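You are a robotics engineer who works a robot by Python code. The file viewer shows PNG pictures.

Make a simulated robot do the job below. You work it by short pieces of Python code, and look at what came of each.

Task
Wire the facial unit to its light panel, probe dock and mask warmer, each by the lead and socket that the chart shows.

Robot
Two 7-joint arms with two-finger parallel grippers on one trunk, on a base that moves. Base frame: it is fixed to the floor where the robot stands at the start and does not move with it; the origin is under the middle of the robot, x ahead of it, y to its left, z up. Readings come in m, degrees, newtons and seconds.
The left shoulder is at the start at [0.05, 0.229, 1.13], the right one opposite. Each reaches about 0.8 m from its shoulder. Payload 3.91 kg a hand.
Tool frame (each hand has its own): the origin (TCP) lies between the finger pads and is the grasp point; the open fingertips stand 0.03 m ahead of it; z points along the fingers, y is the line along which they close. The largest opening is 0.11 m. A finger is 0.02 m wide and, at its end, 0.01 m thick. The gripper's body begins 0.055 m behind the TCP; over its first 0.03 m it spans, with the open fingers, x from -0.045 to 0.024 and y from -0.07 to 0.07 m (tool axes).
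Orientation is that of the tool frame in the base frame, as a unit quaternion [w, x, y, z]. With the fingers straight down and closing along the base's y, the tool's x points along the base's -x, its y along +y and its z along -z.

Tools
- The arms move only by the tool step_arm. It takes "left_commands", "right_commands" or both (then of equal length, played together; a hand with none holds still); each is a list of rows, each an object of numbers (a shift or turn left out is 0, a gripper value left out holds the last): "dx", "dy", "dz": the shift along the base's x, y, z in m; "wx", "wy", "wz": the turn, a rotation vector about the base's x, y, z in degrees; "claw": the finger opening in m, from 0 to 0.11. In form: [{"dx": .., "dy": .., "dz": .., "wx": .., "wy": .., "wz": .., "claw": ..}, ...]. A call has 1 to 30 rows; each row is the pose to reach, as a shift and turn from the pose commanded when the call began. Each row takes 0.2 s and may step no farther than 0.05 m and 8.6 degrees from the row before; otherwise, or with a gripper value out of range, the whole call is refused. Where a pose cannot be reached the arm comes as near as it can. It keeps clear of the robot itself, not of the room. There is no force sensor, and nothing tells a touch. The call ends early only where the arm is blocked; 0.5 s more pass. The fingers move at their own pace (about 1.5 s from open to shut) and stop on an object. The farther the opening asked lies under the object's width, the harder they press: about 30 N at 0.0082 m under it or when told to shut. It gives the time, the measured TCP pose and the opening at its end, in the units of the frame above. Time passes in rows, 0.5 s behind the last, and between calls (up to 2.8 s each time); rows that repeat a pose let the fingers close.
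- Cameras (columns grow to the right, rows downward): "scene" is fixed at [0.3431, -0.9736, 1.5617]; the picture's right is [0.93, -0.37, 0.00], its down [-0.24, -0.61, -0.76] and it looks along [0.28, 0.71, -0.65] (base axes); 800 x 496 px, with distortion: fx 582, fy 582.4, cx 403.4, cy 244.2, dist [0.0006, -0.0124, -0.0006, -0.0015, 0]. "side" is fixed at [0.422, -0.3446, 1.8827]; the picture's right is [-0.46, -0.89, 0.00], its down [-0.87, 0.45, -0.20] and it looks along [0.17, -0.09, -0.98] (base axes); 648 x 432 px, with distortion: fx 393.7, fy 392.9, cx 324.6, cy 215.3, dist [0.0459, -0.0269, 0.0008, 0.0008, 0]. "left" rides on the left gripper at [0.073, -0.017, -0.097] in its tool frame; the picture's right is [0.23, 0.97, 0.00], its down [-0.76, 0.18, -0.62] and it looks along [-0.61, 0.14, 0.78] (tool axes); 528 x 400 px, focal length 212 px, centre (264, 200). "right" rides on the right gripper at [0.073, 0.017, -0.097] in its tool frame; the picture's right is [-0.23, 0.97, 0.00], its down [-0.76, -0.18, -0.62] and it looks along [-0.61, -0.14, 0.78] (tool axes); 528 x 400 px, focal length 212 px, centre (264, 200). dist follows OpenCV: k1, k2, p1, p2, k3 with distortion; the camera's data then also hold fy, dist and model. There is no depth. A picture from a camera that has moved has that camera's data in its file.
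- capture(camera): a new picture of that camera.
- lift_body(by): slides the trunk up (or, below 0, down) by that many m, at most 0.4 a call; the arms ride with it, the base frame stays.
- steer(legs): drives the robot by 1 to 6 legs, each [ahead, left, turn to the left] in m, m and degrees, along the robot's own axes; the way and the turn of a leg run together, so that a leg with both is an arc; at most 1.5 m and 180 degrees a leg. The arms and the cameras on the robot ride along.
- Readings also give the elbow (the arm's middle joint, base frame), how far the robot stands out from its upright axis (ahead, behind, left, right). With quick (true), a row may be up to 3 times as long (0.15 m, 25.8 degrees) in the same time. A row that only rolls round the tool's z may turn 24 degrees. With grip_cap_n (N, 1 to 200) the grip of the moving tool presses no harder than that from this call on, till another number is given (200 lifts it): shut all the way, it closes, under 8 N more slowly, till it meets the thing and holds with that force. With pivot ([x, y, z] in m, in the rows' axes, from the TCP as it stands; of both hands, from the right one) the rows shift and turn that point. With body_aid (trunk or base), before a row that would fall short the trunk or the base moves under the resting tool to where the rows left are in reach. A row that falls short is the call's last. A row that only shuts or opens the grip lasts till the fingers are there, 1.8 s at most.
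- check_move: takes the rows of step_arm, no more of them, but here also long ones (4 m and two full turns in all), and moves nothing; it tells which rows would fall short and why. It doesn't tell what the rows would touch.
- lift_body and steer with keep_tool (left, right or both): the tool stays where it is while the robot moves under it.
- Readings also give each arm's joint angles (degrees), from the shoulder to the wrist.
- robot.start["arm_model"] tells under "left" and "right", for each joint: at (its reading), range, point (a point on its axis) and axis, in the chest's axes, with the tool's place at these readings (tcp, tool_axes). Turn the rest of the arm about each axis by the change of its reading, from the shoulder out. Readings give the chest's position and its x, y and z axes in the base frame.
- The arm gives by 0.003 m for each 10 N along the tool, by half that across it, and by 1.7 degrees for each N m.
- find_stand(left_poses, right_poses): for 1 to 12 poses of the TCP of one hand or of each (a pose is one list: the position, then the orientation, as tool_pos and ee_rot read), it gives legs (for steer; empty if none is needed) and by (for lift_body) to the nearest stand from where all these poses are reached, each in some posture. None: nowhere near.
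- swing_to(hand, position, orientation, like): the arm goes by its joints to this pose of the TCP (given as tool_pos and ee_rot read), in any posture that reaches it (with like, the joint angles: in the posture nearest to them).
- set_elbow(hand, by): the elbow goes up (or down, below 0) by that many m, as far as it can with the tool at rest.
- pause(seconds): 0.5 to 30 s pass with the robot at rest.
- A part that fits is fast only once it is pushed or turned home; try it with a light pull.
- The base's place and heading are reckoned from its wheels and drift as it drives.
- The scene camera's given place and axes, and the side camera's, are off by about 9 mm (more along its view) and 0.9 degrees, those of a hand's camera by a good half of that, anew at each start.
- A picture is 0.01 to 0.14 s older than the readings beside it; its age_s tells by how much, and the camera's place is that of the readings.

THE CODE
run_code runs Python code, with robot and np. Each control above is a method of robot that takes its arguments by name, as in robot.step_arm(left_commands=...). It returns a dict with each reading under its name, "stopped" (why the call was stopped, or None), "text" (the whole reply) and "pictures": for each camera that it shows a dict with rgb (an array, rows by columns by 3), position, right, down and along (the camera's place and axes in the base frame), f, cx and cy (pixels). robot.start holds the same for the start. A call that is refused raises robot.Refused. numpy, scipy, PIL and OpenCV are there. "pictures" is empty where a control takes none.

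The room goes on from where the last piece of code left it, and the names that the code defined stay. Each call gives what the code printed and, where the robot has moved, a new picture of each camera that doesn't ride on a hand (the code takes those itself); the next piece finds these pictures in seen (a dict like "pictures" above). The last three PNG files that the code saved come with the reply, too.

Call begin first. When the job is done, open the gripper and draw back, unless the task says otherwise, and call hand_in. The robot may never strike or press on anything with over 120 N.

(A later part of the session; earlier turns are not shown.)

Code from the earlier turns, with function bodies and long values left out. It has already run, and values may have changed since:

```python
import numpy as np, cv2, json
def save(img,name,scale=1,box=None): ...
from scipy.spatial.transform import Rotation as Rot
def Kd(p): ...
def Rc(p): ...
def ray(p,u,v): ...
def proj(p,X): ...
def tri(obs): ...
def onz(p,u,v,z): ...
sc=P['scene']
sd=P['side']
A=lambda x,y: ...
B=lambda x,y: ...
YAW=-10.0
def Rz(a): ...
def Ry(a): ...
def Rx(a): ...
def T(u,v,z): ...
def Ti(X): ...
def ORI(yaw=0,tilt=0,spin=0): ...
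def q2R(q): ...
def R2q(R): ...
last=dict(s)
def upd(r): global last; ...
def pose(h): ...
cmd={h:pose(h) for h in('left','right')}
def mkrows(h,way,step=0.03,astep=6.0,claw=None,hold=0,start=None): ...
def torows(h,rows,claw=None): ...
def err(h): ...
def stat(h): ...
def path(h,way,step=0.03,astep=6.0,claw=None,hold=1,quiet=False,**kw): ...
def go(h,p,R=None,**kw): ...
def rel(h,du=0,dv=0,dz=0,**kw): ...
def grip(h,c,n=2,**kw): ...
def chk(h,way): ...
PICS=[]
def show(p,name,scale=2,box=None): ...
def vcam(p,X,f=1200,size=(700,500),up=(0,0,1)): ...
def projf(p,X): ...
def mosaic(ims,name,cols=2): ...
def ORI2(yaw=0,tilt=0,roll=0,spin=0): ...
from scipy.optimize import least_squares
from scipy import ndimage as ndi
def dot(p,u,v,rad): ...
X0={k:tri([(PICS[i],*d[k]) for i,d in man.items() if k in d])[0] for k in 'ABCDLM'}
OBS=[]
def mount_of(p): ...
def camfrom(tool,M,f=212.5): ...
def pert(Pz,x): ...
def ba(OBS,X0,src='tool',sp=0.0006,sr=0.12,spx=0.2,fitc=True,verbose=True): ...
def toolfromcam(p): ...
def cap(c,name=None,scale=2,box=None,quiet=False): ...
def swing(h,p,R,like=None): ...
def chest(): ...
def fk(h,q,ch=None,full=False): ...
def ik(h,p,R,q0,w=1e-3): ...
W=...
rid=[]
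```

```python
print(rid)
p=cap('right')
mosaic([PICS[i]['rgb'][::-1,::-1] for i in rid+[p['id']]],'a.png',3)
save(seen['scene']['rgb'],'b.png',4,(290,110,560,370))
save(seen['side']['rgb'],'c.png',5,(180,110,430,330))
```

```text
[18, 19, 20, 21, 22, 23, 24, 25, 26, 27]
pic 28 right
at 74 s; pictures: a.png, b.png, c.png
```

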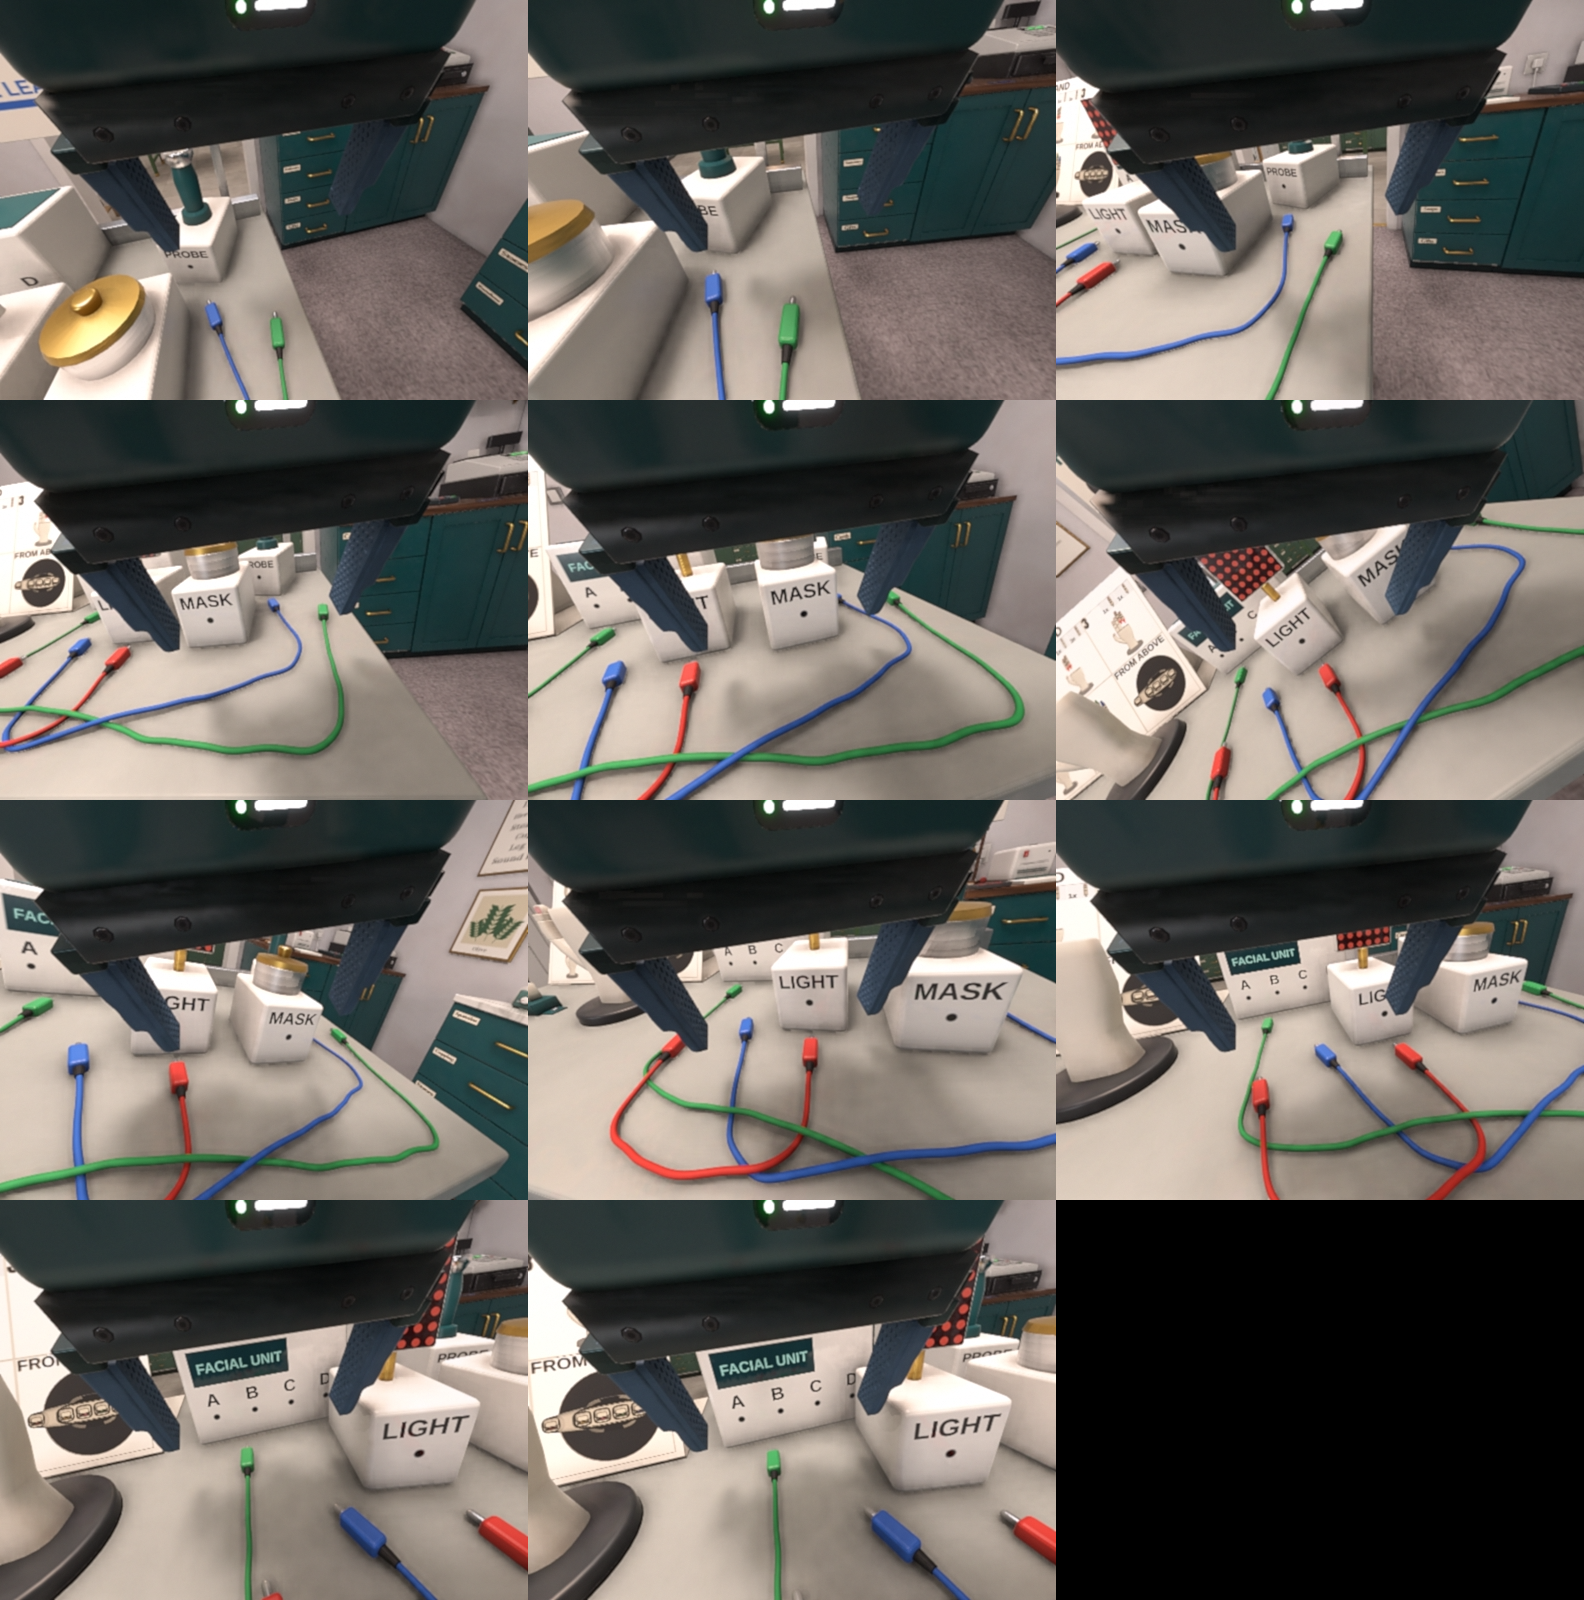

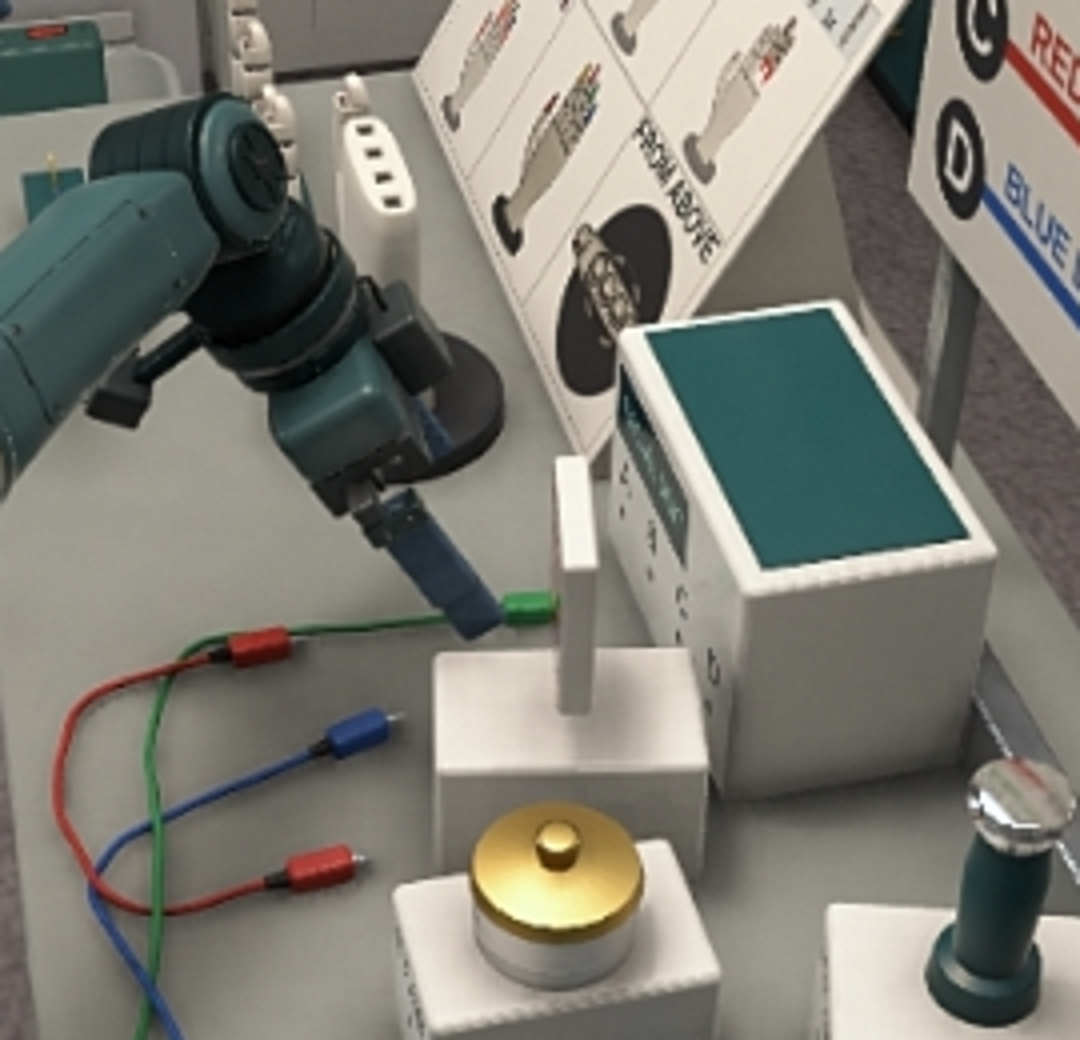

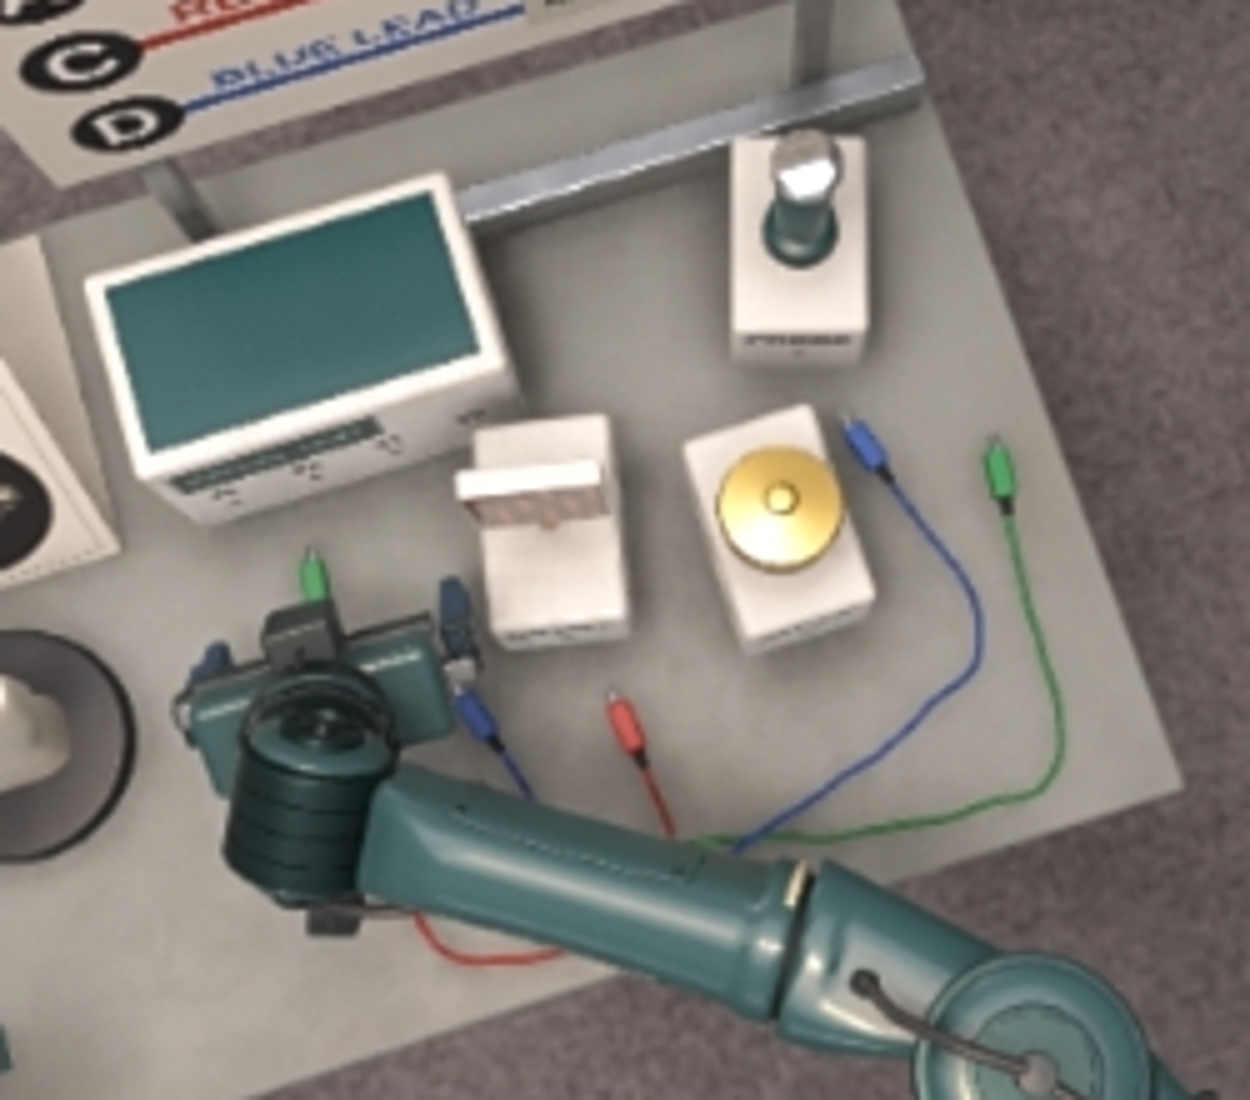

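```python
path('right',[(T(0.64,-0.125,0.95),ORI2(0,28)),(T(0.55,-0.14,0.97),ORI2(0,28))])
manr={18:dict(P=(190,267)),20:dict(M=(126,247),P=(228,186),L=(58,232)),21:dict(M=(210,220),P=(259,177)),22:dict(A=(66,211),M=(275,214)),
23:dict(A=(165,256),L=(245,244)),24:dict(A=(31,166),M=(289,237)),25:dict(A=(202,166),B=(227,163),C=(252,160),L=(280,202),M=(423,217)),
26:dict(A=(193,198),B=(221,193),C=(248,188),L=(328,214),M=(439,200)),27:dict(A=(217,217),B=(255,209),C=(291,202),L2=(419,253)),28:dict(A=(213,219),B=(252,211),C=(290,203),L2=(423,254))}
X0['P']=T(0.755,-0.395,0.8565);X0['L2']=T(0.645,-0.228,0.8565)
def addobs(man,flip=True):
    for i,d in man.items():
        for k,(x,y) in d.items():
            u,v=(527-x,399-y) if flip else (x,y)
            p=PICS[i];z=((X0[k]-p['position'])@Rc(p))[2];rad=max(2.5,0.0036*212.5/z*1.15)
            o=dot(p,u,v,rad)
            if o is None: continue
            if o[3]>0.15*o[2]: print('skip',i,k,np.round(o,1));continue
            OBS.append((i,k,o[0],o[1]))
addobs(manr)
OBS=[o for o in OBS if o[1]!='L2']
M_,C_,X_,E_,cams_=ba(OBS,X0,'avg',sp=0.0005,sr=0.08,spx=0.12)
```

```text
right uvz [ 0.5485 -0.1429  0.9721] err mm [-1.5 -2.9  2.1] deg [-0.04  0.12  0.18] gap 0.1098 q [91.7, -6.9, -89.6, 80.2, -116.2, 88.9, -93.1] elb [ 0.42  -0.44   1.136] chz 1.1276
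skip 22 A [462.  188.2  -1.8  33.9  44.7]
skip 23 A [361.5 143.7 139.   36.8   8.8]
skip 25 C [279.1 241.9   5.3  22.2  14.1]
avg cost 27.59788540855726 px rms 0.028643382911936743 E mm [0.2526 0.3202 0.3612] deg [0.021  0.0237 0.0177]
left mount d mm [-5.2904  3.4534  4.8046] +- [0.6136 0.5668 0.5782] deg [ 0.3724 -0.5988  0.1843] +- [0.0847 0.1107 0.0747] [ 0.0148 -0.6075 -0.6203]
right mount d mm [ 6.7734 -1.9125 -0.2447] +- [0.6964 0.6201 0.6505] deg [-0.7712  0.0873  0.0031] +- [0.1012 0.1248 0.0741] [ 0.0221 -0.5155 -0.5   ]
A [ 0.7675 -0.0795  0.856 ] [0.6526 0.4499 0.6081]
B [ 0.7679 -0.1244  0.856 ] [0.5955 0.4541 0.5795]
C [ 0.7684 -0.1694  0.856 ] [0.5966 0.4743 0.5713]
D [ 0.769  -0.2147  0.8558] [1.9182 1.8272 1.1421]
L [ 0.6308 -0.2389  0.856 ] [0.5194 0.4468 0.5269]
M [ 0.6097 -0.3517  0.8562] [0.5441 0.4697 0.554 ]
P [ 0.7565 -0.3923  0.8561] [1.1222 0.5253 0.7666]
at 75 s; pictures: scene, side
```

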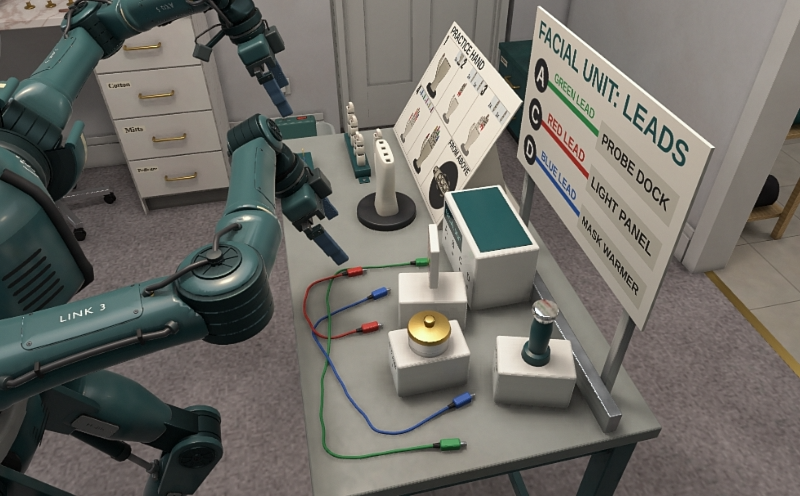

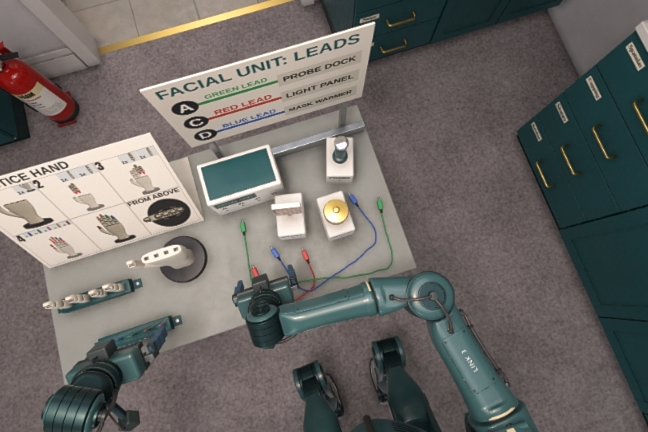

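```python
MC=M_;BAc=dict(cams_)
def cal(p,tool=None):
    if isinstance(p,int): p=PICS[p]
    if p['cam'] not in MC: return p
    if tool is None and p['id'] in BAc: c=dict(BAc[p['id']])
    else:
        c=camfrom(p['avg'] if tool is None else tool,MC[p['cam']]);c['cx']=263.5;c['cy']=199.5
    c['rgb']=p['rgb'];c['id']=p['id'];c['cam']=p['cam'];return c
def boxpts(c,R,half):
    S=np.array([[a,b,d] for a in(-1,1) for b in(-1,1) for d in(-1,1)]);return c+(S*half)@R.T
EDG=[(0,1),(2,3),(4,5),(6,7),(0,2),(1,3),(4,6),(5,7),(0,4),(1,5),(2,6),(3,7)]
def line3(v,a,b,col=(255,255,0),img=None):
    img=v['rgb'] if img is None else img
    Pp=a+(b-a)*np.linspace(0,1,12)[:,None];z=((Pp-v['position'])@Rc(v))[:,2];Pp=Pp[z>0.01]
    if len(Pp)<2:return
    uv=np.clip(projf(v,Pp),-1e4,1e4);cv2.polylines(img,[np.round(uv*16).astype(np.int32)],False,col,1,cv2.LINE_AA,4)
def drawbox(v,c,R,half,col=(255,255,0)):
    Pp=boxpts(c,R,np.array(half))
    for a,b in EDG: line3(v,Pp[a],Pp[b],col)
def mark(v,X,col=(255,0,255),r=4):
    for uv in projf(v,X): cv2.drawMarker(v['rgb'],tuple(int(round(a)) for a in uv),col,cv2.MARKER_CROSS,2*r,1)
ZT=0.816
def devbox(sock,yaw,L=0.11,Wd=0.07,H=0.075):
    R=Rz(YAW+yaw);c=np.array(sock)+R@np.array([L/2,0,0]);c[2]=ZT+H/2;return c,R,(L/2,Wd/2,H/2)
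ims=[]
for i in (4,8,9,10,21,25):
    v=vcam(cal(i),T(0.65,-0.27 if i!=21 else -0.36,0.86),f=650,size=(760,520))
    drawbox(v,*devbox(X_['L'],0.6));drawbox(v,*devbox(X_['M'],0.6));drawbox(v,*devbox(X_['P'],-17))
    drawbox(v,*devbox((X_['A']+X_['D'])/2,0.6,0.11,0.19,0.13),(0,255,255));ims.append(v['rgb'])
mosaic(ims,'a.png',2)
ims=[]
for i in (4,5,6,14,27,28,17,24,23):
    v=vcam(cal(i),T(0.618,-0.169,0.822),f=np.linalg.norm(cal(i)['position']-T(0.618,-0.169,0.822))*6500,size=(500,400));ims.append(v['rgb'])
mosaic(ims,'b.png',3)
```

```text
at 75 s; pictures: a.png, b.png
```

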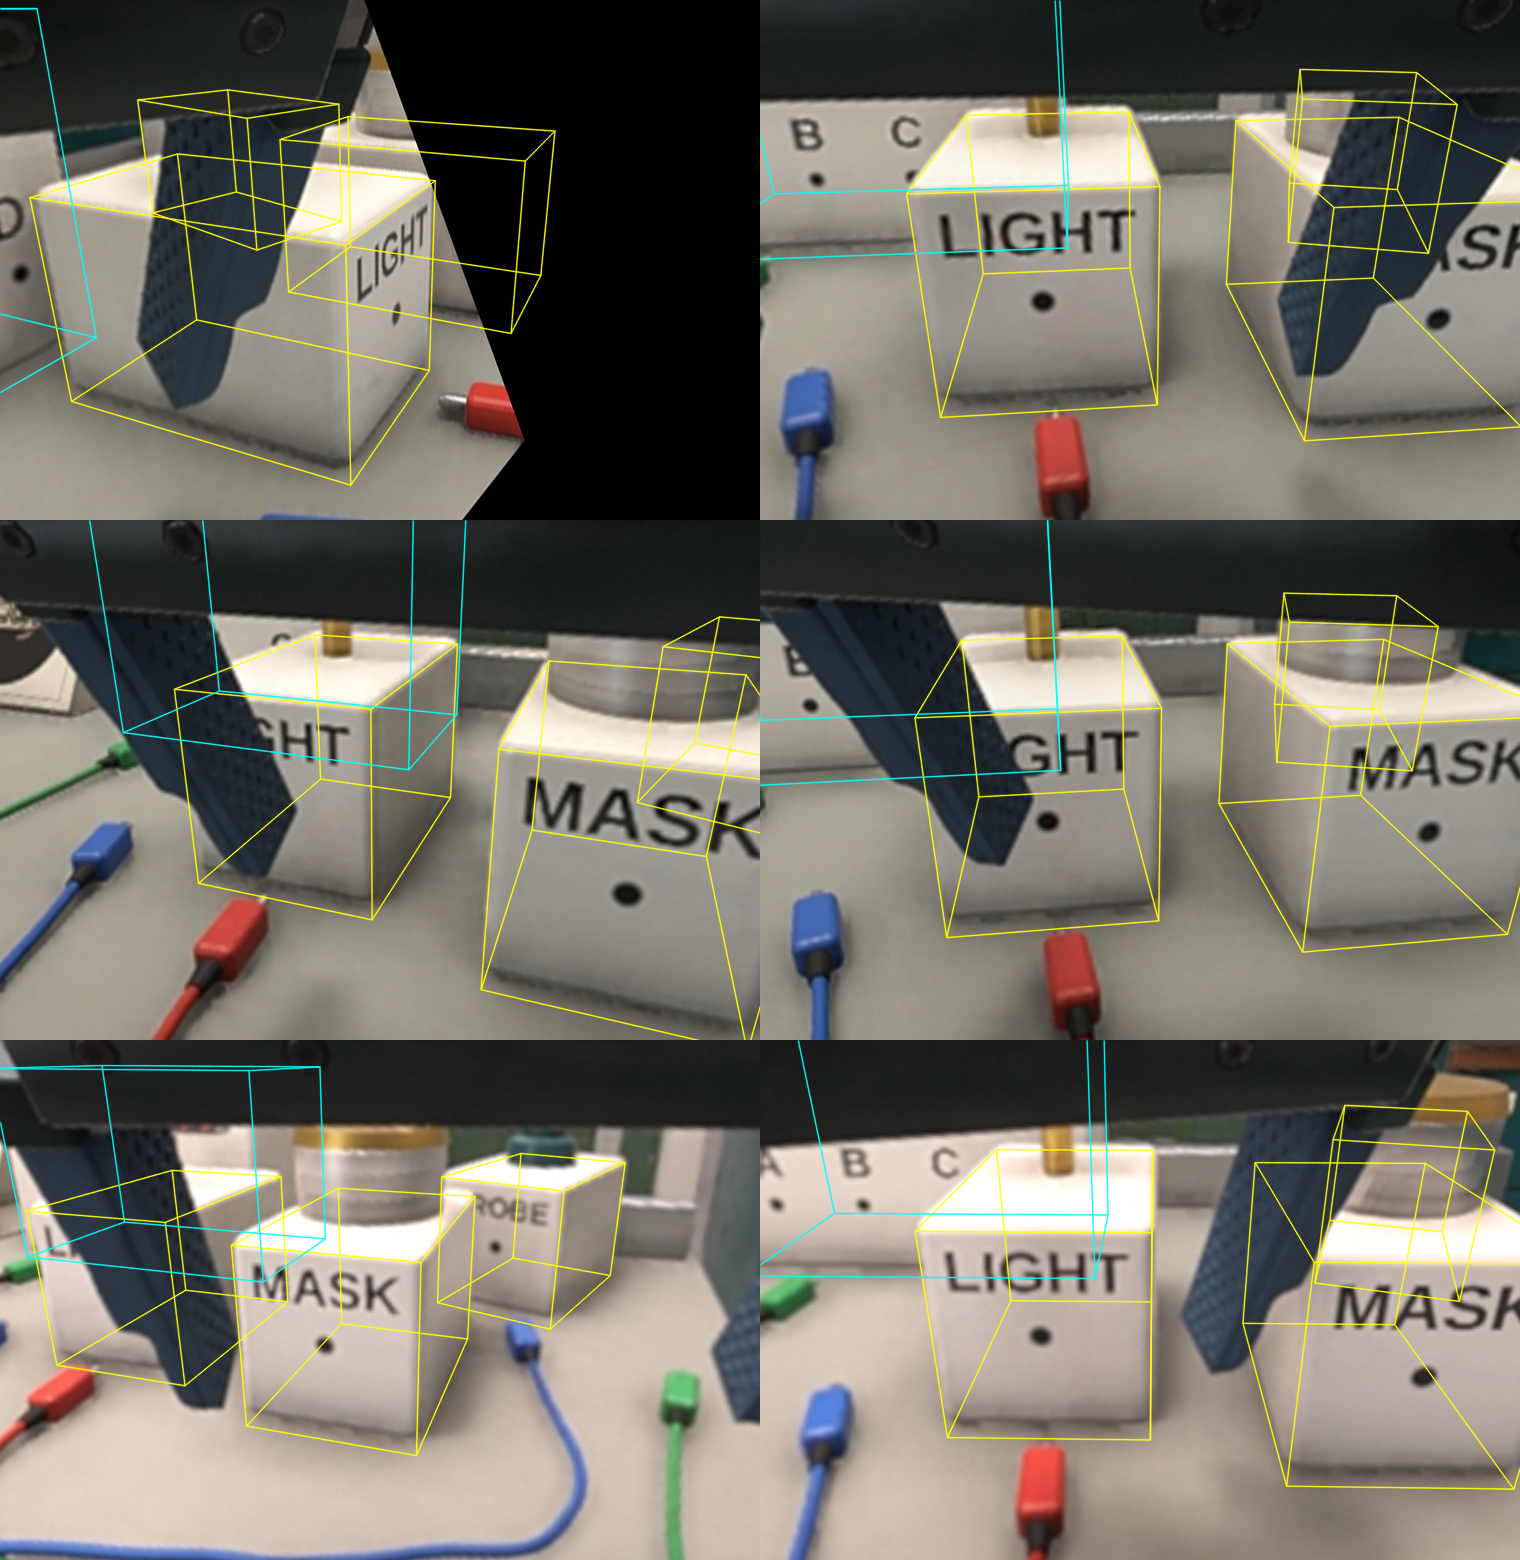

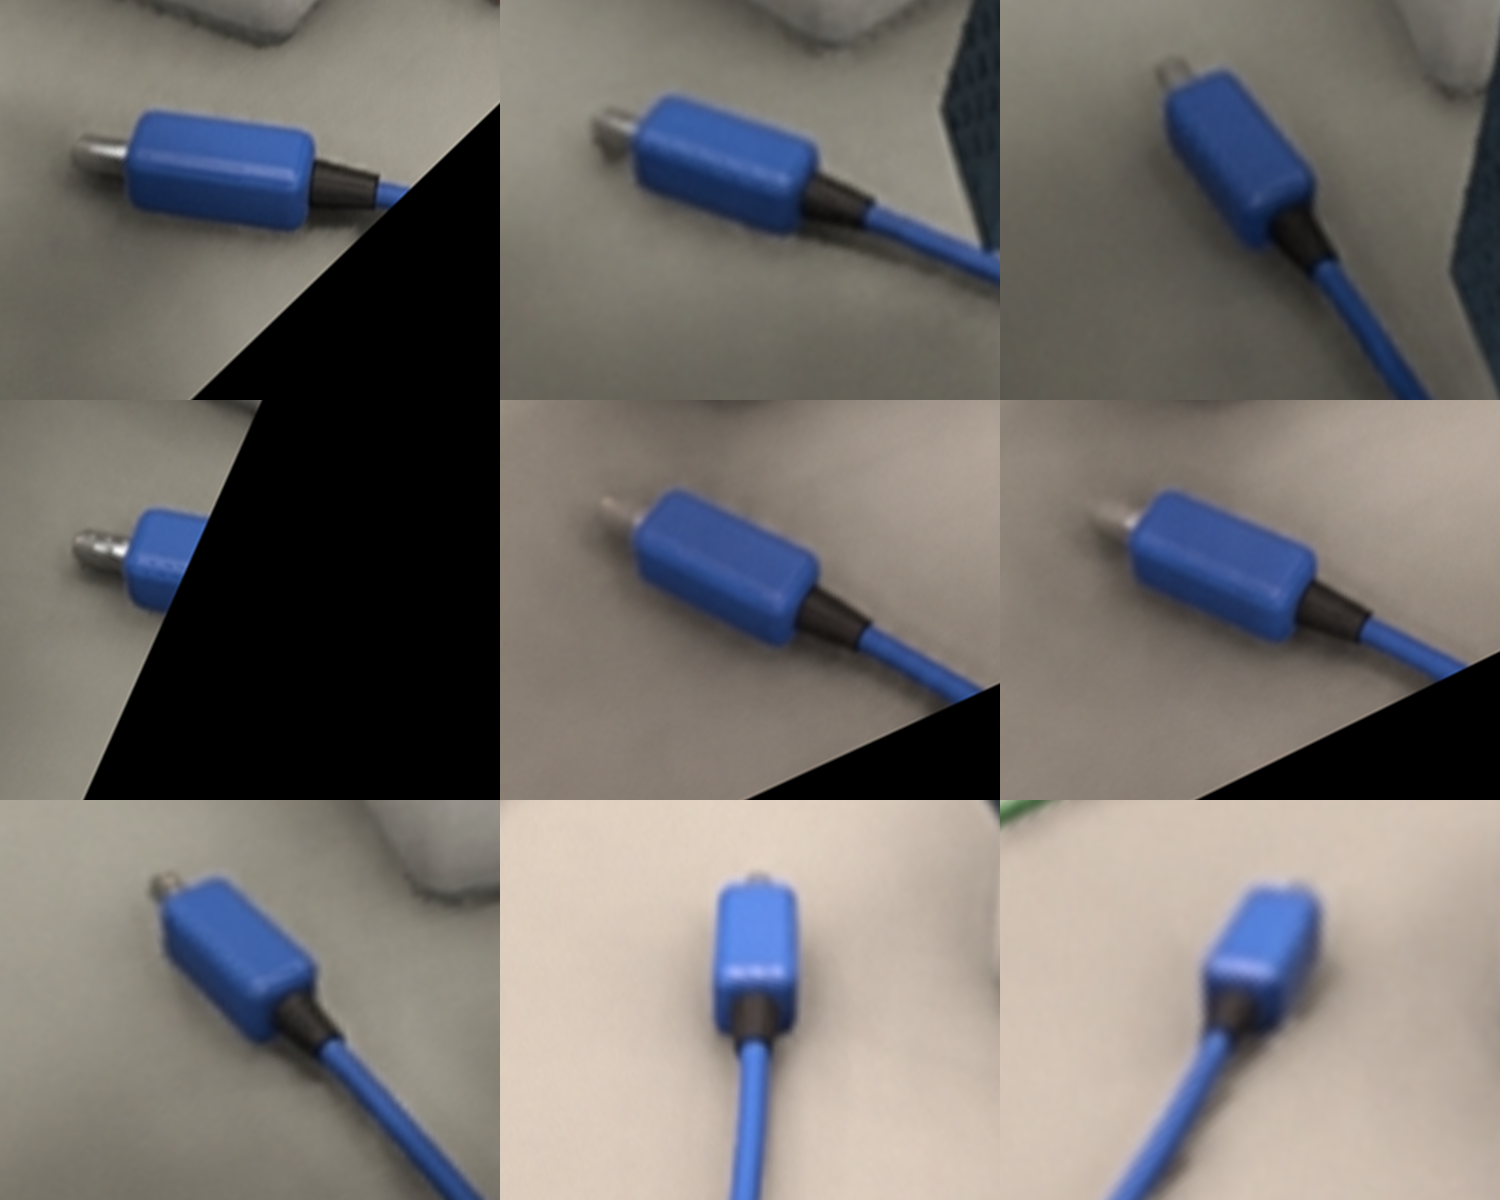

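```python
ZT=0.821
path('right',[(T(0.50,-0.25,1.08),ORI2(0,15)),(T(0.50,-0.40,1.08),ORI2(0,0))],claw=0.012)
chk('left',[(T(0.45,-0.05,1.12),ORI2(0,10,30)),(T(0.47,-0.15,1.12),ORI2(0,0,75))])
```

```text
right uvz [ 0.4964 -0.4034  1.0839] err mm [-3.6 -3.4  3.9] deg [0.2  0.36 0.24] gap 0.012 q [106.8, 36.2, -85.0, 101.1, -73.1, 101.8, -113.1] elb [ 0.367 -0.668  1.207] chz 1.1284
every row is in reach
at 78 s; pictures: scene, side
```

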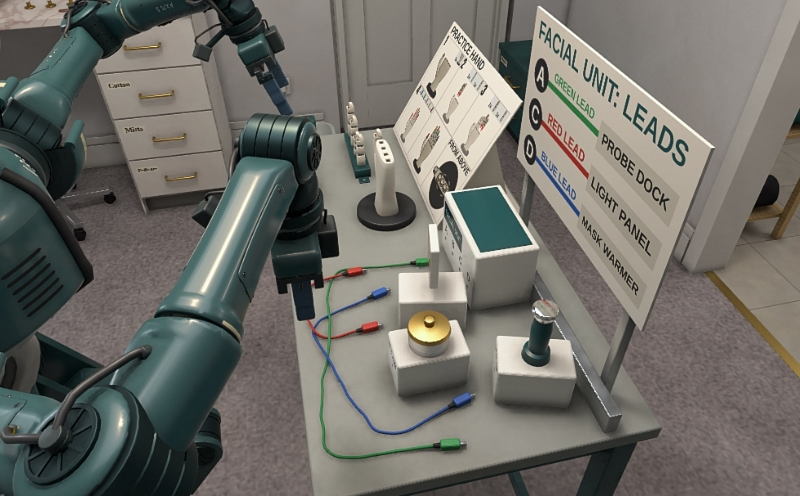

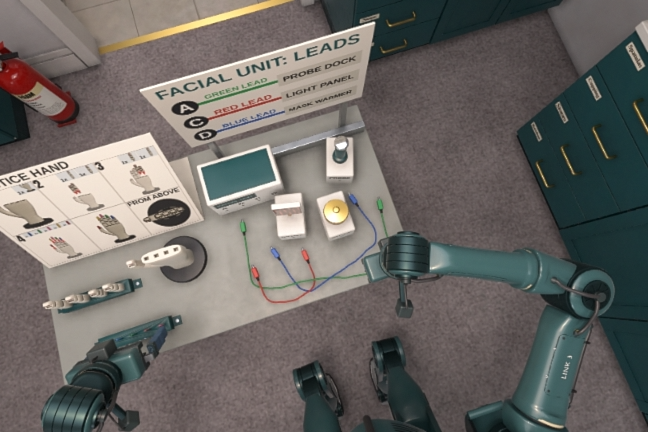

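```python
def meas(h,n=1):
    # mean of the available readings of the pose
    p=cap(h,quiet=True);a=p['avg'];return a
def sync(h,k=1.0):
    a=meas(h);p,R=cmd[h];d=a[0]-p;w=Rot.from_matrix(a[1]@R.T).as_rotvec()
    cmd[h]=(p+k*d,Rot.from_rotvec(k*w).as_matrix()@R);print('sync',h,np.round(Ti(d)*1e3,1),np.round(np.degrees(Ti(w)),2))
sync('right')
path('left',[(T(0.45,-0.05,1.12),ORI2(0,10,30)),(T(0.47,-0.15,1.12),ORI2(0,0,75))])
g1=cap('left')
go('right',T(0.50,-0.40,1.08),ORI2(80,0))
g2=cap('left')
def toolgrid(p,h,plane,name=None,sc=3500,rng=((-0.12,0.12),(-0.26,0.05)),off=0):
    c=cal(p);t,R=p['tools'][h]
    a=np.arange(rng[0][0],rng[0][1],1/sc);b=np.arange(rng[1][0],rng[1][1],1/sc);aa,bb=np.meshgrid(a,b)
    Pt=np.zeros(aa.shape+(3,));Pt[...,plane]=aa;Pt[...,2]=bb;Pt[...,1-plane]=off
    m=projf(c,t+Pt.reshape(-1,3)@R.T).reshape(aa.shape+(2,)).astype(np.float32)
    im=cv2.remap(c['rgb'],m[...,0],m[...,1],cv2.INTER_CUBIC);im=(255*(im/255.)**0.6).astype(np.uint8)
    for x in np.arange(-0.12,0.121,0.02):
        X=int(round((x-rng[0][0])*sc));cv2.line(im,(X,0),(X,im.shape[0]),(255,255,0),1);cv2.putText(im,'%d'%round(x*1000),(X+2,12),0,0.4,(255,0,0))
    for z in np.arange(-0.26,0.05,0.02):
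        Y=int(round((z-rng[1][0])*sc));cv2.line(im,(0,Y),(im.shape[1],Y),(255,255,0),1);cv2.putText(im,'%d'%round(z*1000),(2,Y-2),0,0.4,(255,0,0))
    return im
mosaic([toolgrid(g1,'right',0),toolgrid(g2,'right',1)],'a.png')
```

```text
sync right [-3.6 -3.7  3. ] [0.18 0.36 0.29]
left uvz [ 0.4705 -0.1478  1.1175] err mm [ 0.5  2.2 -2.5] deg [-0.25  0.21  0.13] gap 0.1101 q [99.5, 68.3, -94.8, 114.9, -18.1, 46.2, -161.8] elb [0.249 0.239 1.155] chz 1.1342
pic 30 left
PROBLEM clock: 84.4
left_tool_pos: [0.4377, -0.2269, 1.1171]
left_ee_rot: [-0.056, 0.068, 0.79, -0.607]
left_finger_gap: 0.1101
left_joint angles: [100.6, 68.3, -96.1, 114.9, -17.6, 46.1, -162.3]
left_elbow: [0.2865, 0.1924, 1.1544]
right_tool_pos: [0.424, -0.4816, 1.0783]
right_ee_rot: [0.003, -0.443, 0.897, 0.0]
right_finger_gap: 0.012
right_joint angles: [89.6, 31.8, -64.3, 101.2, -85.4, 114.8, -172.5]
right_elbow: [0.2712, -0.7061, 1.1414]
right hand out of reach, approached as far as the arm can: row 12 (row 12: joint 6, 7 at its end (1 is at the shoulder); short by 0.001 m and 6.0 degrees)
right joints allow a turn about the tool's z of: [350.0, 0.0]
trunk travel left (down, up): [-0.351, 0.152]
robot x, y, heading: [0.0231, -0.2779, -10.1]
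stands out: [0.495, 0.295, 0.574, 0.446]
chest position: [0.0206, -0.2778, 1.1341]
chest axes: [[0.9843, -0.1766, -0.0003], [0.1766, 0.9843, -0.0001], [0.0003, 0.0001, 1.0]]
right uvz [ 0.5012 -0.4007  1.0783] err mm [0. 0. 0.] deg [0. 0. 0.] gap 0.012 q [89.6, 31.8, -64.3, 101.2, -85.4, 114.8, -172.5] elb [ 0.39  -0.648  1.141] chz 1.1341
Traceback (most recent call last):
  File "code23", line 11, in <module>
    go('right',T(0.50,-0.40,1.08),ORI2(80,0))
    ~~^^^^^^^^^^^^^^^^^^^^^^^^^^^^^^^^^^^^^^^
  File "code5", line 42, in go
    def go(h,p,R=None,**kw): return path(h,[(p,R)],**kw)
                                    ~~~~^^^^^^^^^^^^^^^^
  File "code5", line 38, in path
    print('PROBLEM',r['text']);cmd[h]=pose(h);stat(h);raise RuntimeError('move failed')
                                                      ^^^^^^^^^^^^^^^^^^^^^^^^^^^^^^^^^
RuntimeError: move failed
at 84 s; pictures: scene, side
```

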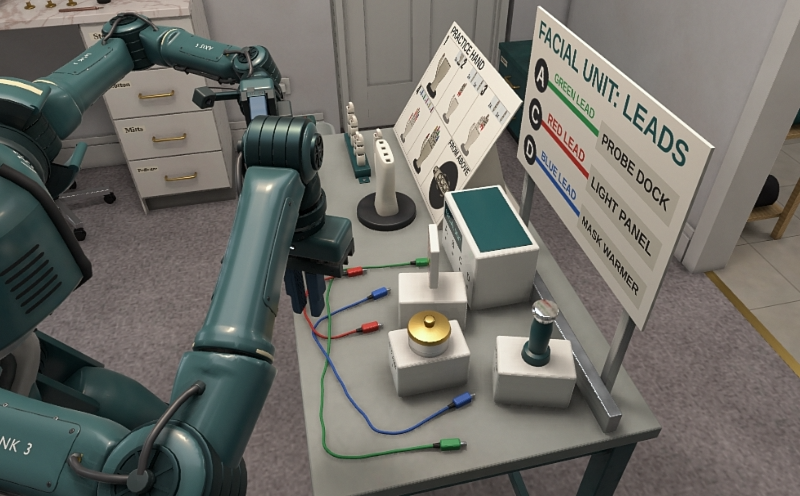

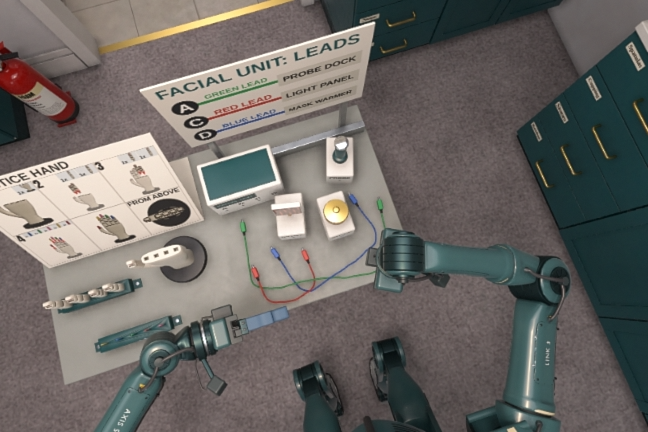

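```python
def toolgrid(p,h,plane,name=None,sc=3500,rng=((-0.12,0.12),(-0.26,0.05)),off=0):
    c=cal(p);t,R=p['tools'][h]
    a=np.arange(rng[0][0],rng[0][1],1/sc);b=np.arange(rng[1][0],rng[1][1],1/sc);aa,bb=np.meshgrid(a,b)
    Pt=np.zeros(aa.shape+(3,));Pt[...,plane]=aa;Pt[...,2]=bb;Pt[...,1-plane]=off
    m=projf(c,t+Pt.reshape(-1,3)@R.T).reshape(aa.shape+(2,)).astype(np.float32)
    im=cv2.remap(c['rgb'],m[...,0],m[...,1],cv2.INTER_CUBIC);im=(255*(im/255.)**0.6).astype(np.uint8)
    for x in np.arange(-0.12,0.121,0.02):
        X=int(round((x-rng[0][0])*sc));cv2.line(im,(X,0),(X,im.shape[0]),(255,255,0),1);cv2.putText(im,'%d'%round(x*1000),(X+2,12),0,0.4,(255,0,0))
    for z in np.arange(-0.26,0.05,0.02):
        Y=int(round((z-rng[1][0])*sc));cv2.line(im,(0,Y),(im.shape[1],Y),(255,255,0),1);cv2.putText(im,'%d'%round(z*1000),(2,Y-2),0,0.4,(255,0,0))
    return im
def reach(h,way):
    rows=mkrows(h,way,0.05,10)
    if len(rows)>30: rows=mkrows(h,way,0.12,25)
    t=robot.check_move(**{h+'_commands':torows(h,rows)})['text']
    return ('every row is in reach' in t),t
_path=path
def path(h,way,**kw):
    ok,t=reach(h,way)
    if not ok: raise RuntimeError('not in reach: '+t)
    return _path(h,way,**kw)
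path('right',[(T(0.50,-0.40,1.08),ORI2(0,0)),(T(0.50,-0.40,1.08),ORI2(-85,0))],astep=12);sync('right')
g2=cap('left')
mosaic([toolgrid(g1,'right',0),toolgrid(g2,'right',1)],'a.png')
```

```text
right uvz [ 0.4992 -0.3987  1.0809] err mm [-0.8  1.3  0.9] deg [ 0.25 -0.05 -0.19] gap 0.012 q [113.8, 35.4, -94.4, 100.9, -69.2, 95.4, -29.4] elb [ 0.357 -0.663  1.232] chz 1.1287
sync right [-1.   1.3  0.6] [ 0.18 -0.05 -0.13]
pic 32 left
at 88 s; pictures: scene, side, a.png
```

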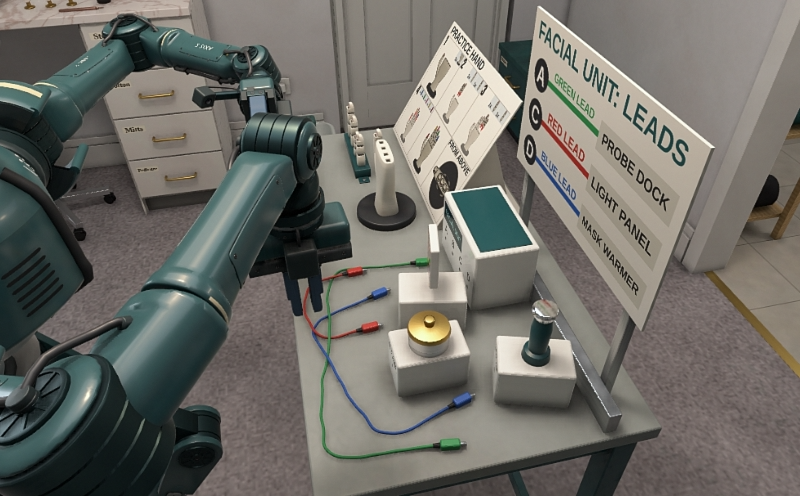

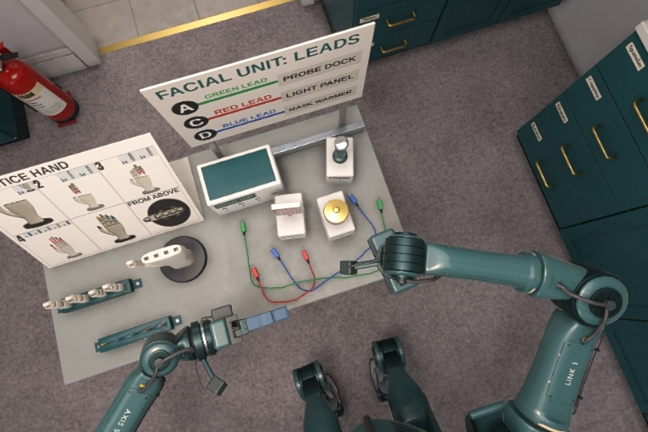

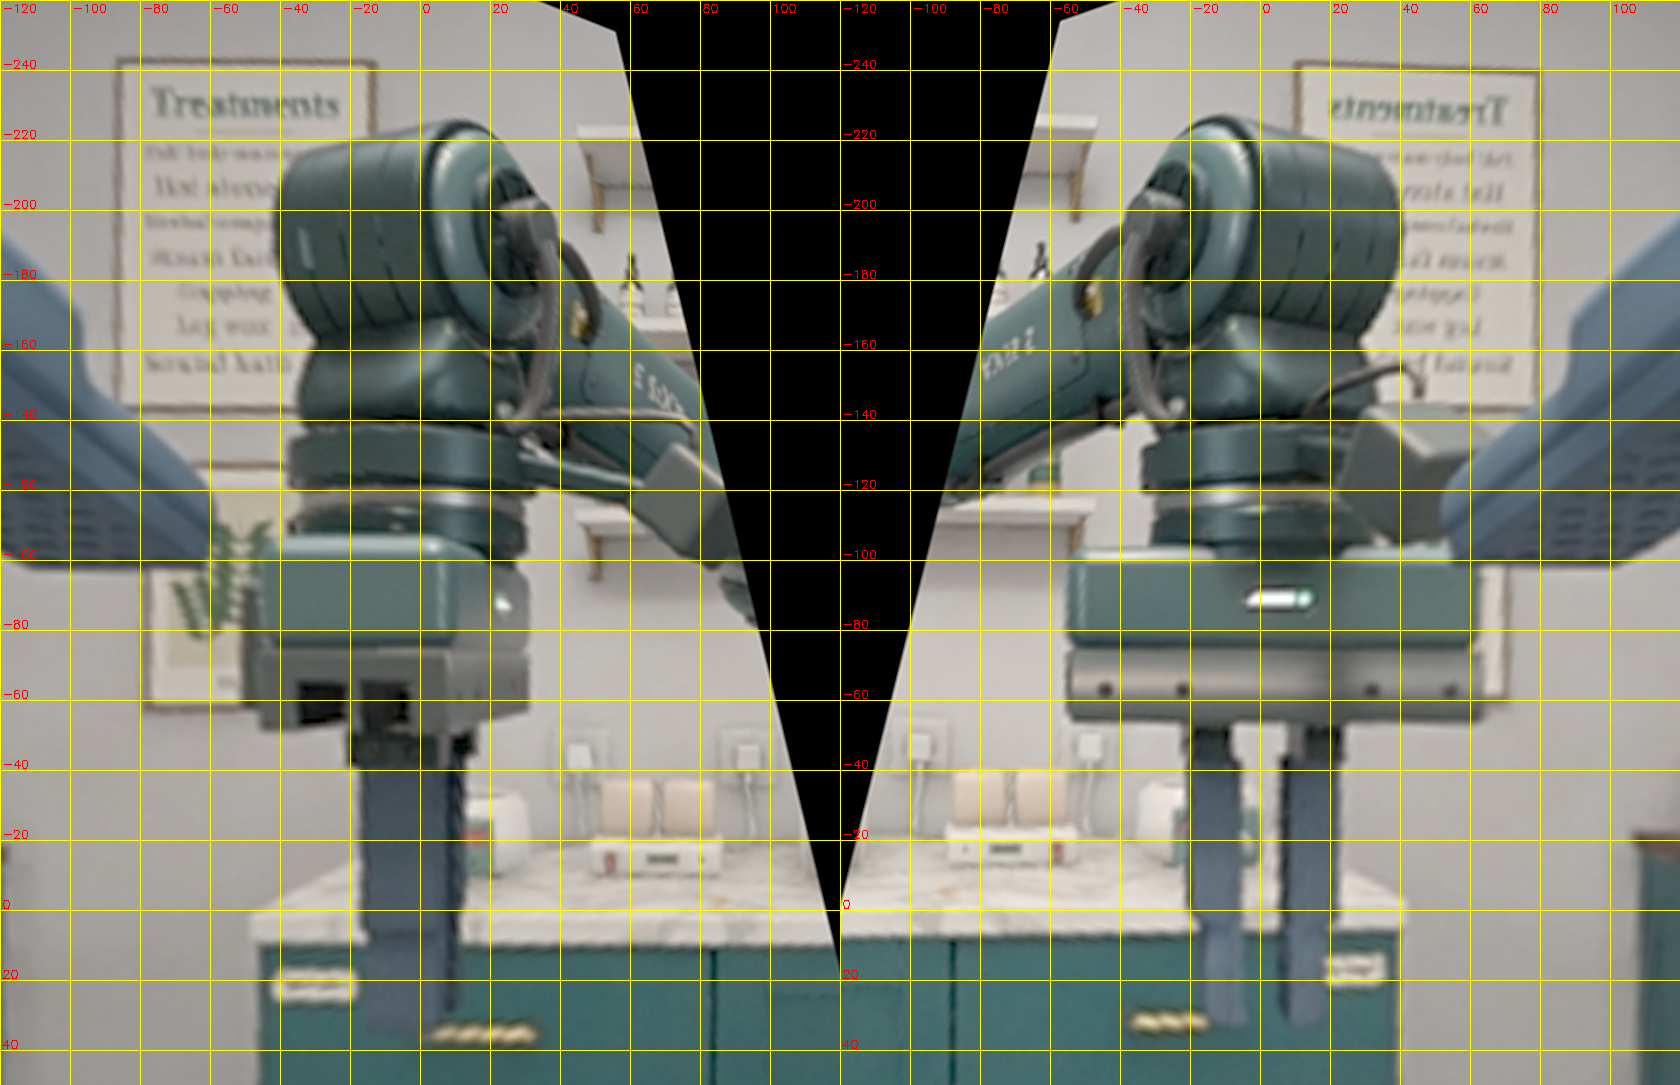

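```python
from scipy.spatial import ConvexHull
def fib(n):
    i=np.arange(n)+0.5;ph=np.arccos(1-2*i/n);th=np.pi*(1+5**.5)*i
    return np.stack([np.cos(th)*np.sin(ph),np.sin(th)*np.sin(ph),np.cos(ph)],1)
SPH=fib(600);SG=np.sign(SPH)
DIM=np.array([0.0145,0.006,0.006,0.002]);BL=0.0095;BR=0.00275
def chroma(rgb,col):
    r,g,b=[rgb[...,k].astype(np.float32) for k in range(3)]
    return {'red':r-(g+b)/2,'green':g-(r+b)/2,'blue':b-(r+g)/2}[col]
def circ(x,r,n=24):
    t=np.arange(n)*2*np.pi/n;return np.stack([np.full(n,x),r*np.cos(t),r*np.sin(t)],1)
def hullpoly(c,X):
    uv=projf(c,X);return uv[ConvexHull(uv).vertices].astype(np.float32)
def contour(c,pose_,dim,ds=1.0):
    t,R=pose_;Pl=SG*(dim[:3]-dim[3])+SPH*dim[3];uv=projf(c,t+Pl@R.T);hv=ConvexHull(uv).vertices
    Q=uv[hv];Qn=np.roll(Q,-1,0);Ls=np.linalg.norm(Qn-Q,axis=1);cum=np.concatenate([[0],np.cumsum(Ls)])
    ss=np.arange(0,cum[-1],ds);k=np.searchsorted(cum,ss,side='right')-1;f=((ss-cum[k])/Ls[k])[:,None];k2=(k+1)%len(hv)
    sg=SG[hv[k]]*(1-f)+SG[hv[k2]]*f;sp=SPH[hv[k]]*(1-f)+SPH[hv[k2]]*f
    pt=projf(c,t+(sg*(dim[:3]-dim[3])+sp*dim[3])@R.T)
    tg=np.roll(pt,-1,0)-np.roll(pt,1,0);tg/=np.linalg.norm(tg,axis=1)[:,None];n=np.stack([tg[:,1],-tg[:,0]],1)
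    if np.mean(np.sum(n*(pt-pt.mean(0)),1))<0:n=-n
    return sg,sp,pt,n
def edges(c,pose_,dim,col,rng=3.0,occ=()):
    sg,sp,pt,n=contour(c,pose_,dim);t,R=pose_
    ch=chroma(c['rgb'],col);dd=np.arange(-rng-2,rng+2.01,0.25)
    xy=(pt[:,None]+n[:,None]*dd[None,:,None]).astype(np.float32)
    pr=ndi.map_coordinates(ch,[xy[...,1],xy[...,0]],order=3,mode='nearest')
    oc=[hullpoly(c,t+np.vstack([circ(-dim[0],0.0042),circ(-dim[0]-0.012,0.0028)])@R.T),hullpoly(c,t+np.vstack([circ(-dim[0]-0.01,0.002),circ(-dim[0]-0.03,0.002)])@R.T)]+list(occ)
    keep=[];E=[]
    for j in range(len(pt)):
        if not(4<pt[j,0]<c['rgb'].shape[1]-5 and 4<pt[j,1]<c['rgb'].shape[0]-5): continue
        if any(cv2.pointPolygonTest(o,(float(pt[j,0]),float(pt[j,1])),True)>-1.2 for o in oc): continue
        g=-np.gradient(ndi.gaussian_filter1d(pr[j],2));g[np.abs(dd)>rng]=-1;m=int(np.argmax(g))
        hi=pr[j,max(m-7,0)];lo=pr[j,min(m+7,len(dd)-1)]
        if hi-lo<15: continue
        seg=np.clip((pr[j,max(m-7,0):m+8]-lo)/(hi-lo),0,1);d=dd[max(m-7,0)]+0.25*(seg.sum()-0.5)
        keep.append(j);E.append(pt[j]+n[j]*d)
    return sg[keep],sp[keep],np.array(E).reshape(-1,2),n[keep]
def fitplug(cams,pose0,col,dim=None,fitdim=False,prior=None,occs=None,its=(5,3,2,1.5,1.5),shift=0.0,verbose=True):
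    dim=(DIM if dim is None else dim).copy();ps=pose0;nc=len(cams);dil=DIL
    for rng in its:
        ed=[edges(c,ps,dim,col,rng,() if occs is None else occs[k]) for k,c in enumerate(cams)]
        def res(x):
            t,R=pert(ps,x[:6]*[1e-3,1e-3,1e-3,1e-2,1e-2,1e-2]);d=dim+(x[6:10]*1e-3 if fitdim else 0);dl=dil+(x[10] if fitdim else 0);r=[]
            for k,(c,(sg,sp,E,n)) in enumerate(zip(cams,ed)):
                if len(E)==0: continue
                sh=x[11+2*k:13+2*k]*shift
                r.append((np.sum((projf(c,t+(sg*(d[:3]-d[3])+sp*d[3])@R.T)+sh-E)*n,1)+dl)/0.3)
            r.append(x[6:11]*0.3);r.append(x[11:]*3);r.append(x[:6]*0.02)
            if prior: r.append(np.atleast_1d(prior(t,R)))
            return np.concatenate(r)
        so=least_squares(res,np.zeros(11+2*nc),loss='cauchy',f_scale=1.5);x=so.x
        ps=pert(ps,x[:6]*[1e-3,1e-3,1e-3,1e-2,1e-2,1e-2])
        if fitdim: dim=dim+x[6:10]*1e-3;dil+=x[10]
    ne=sum(len(e[2]) for e in ed)
    if verbose: print('fit',col,'n',[len(e[2]) for e in ed],'med px',round(float(np.median(np.abs(so.fun[:ne]))*0.3),3),*(['dim',dim*1e3,'dil',round(dil,2)] if fitdim else []))
    return ps,dim
DIL=0.0
def ypr(R): 
    a=Rot.from_matrix(Rz(-YAW)@R).as_euler('ZYX',degrees=True);return np.round([a[0],-a[1],a[2]],1)   # yaw, pitch(up), roll
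def drawplug(v,ps,dim=None,col=(255,255,0)):
    dim=DIM if dim is None else dim;t,R=ps
    for X in (SG*(dim[:3]-dim[3])+SPH*dim[3],np.vstack([circ(dim[0],BR),circ(dim[0]+BL,BR)])):
        cv2.polylines(v['rgb'],[np.round(hullpoly(v,t+X@R.T)*16).astype(np.int32)],True,col,1,cv2.LINE_AA,4)
def zoom(c,X,s=6500,size=(400,320),up=(0,0,1)): return vcam(c,X,f=np.linalg.norm(c['position']-X)*s,size=size,up=up)
b1=(T(0.618,-0.169,0.827),Rz(YAW+15))
vs=[4,5,6,27,28,17,24,13,8,10,1,22]
b1,dm=fitplug([cal(i) for i in vs],b1,'blue',fitdim=True,shift=1.0,its=(8,6,4,3,2,1.5,1.5));print(Ti(b1[0]),ypr(b1[1]))
ims=[]
for i in vs:
    v=zoom(cal(i),b1[0]);drawplug(v,b1,dm);ims.append(v['rgb'])
mosaic(ims,'a.png',4)
```

```text
fit blue n [150, 81, 77, 127, 135, 79, 81, 66, 61, 77, 74, 70] med px 0.104 dim [13.9743  6.4613  6.8723  3.3594] dil -0.44
[ 0.6228 -0.1682  0.8268] [18.  -0.2  0.7]
at 88 s; pictures: a.png
```

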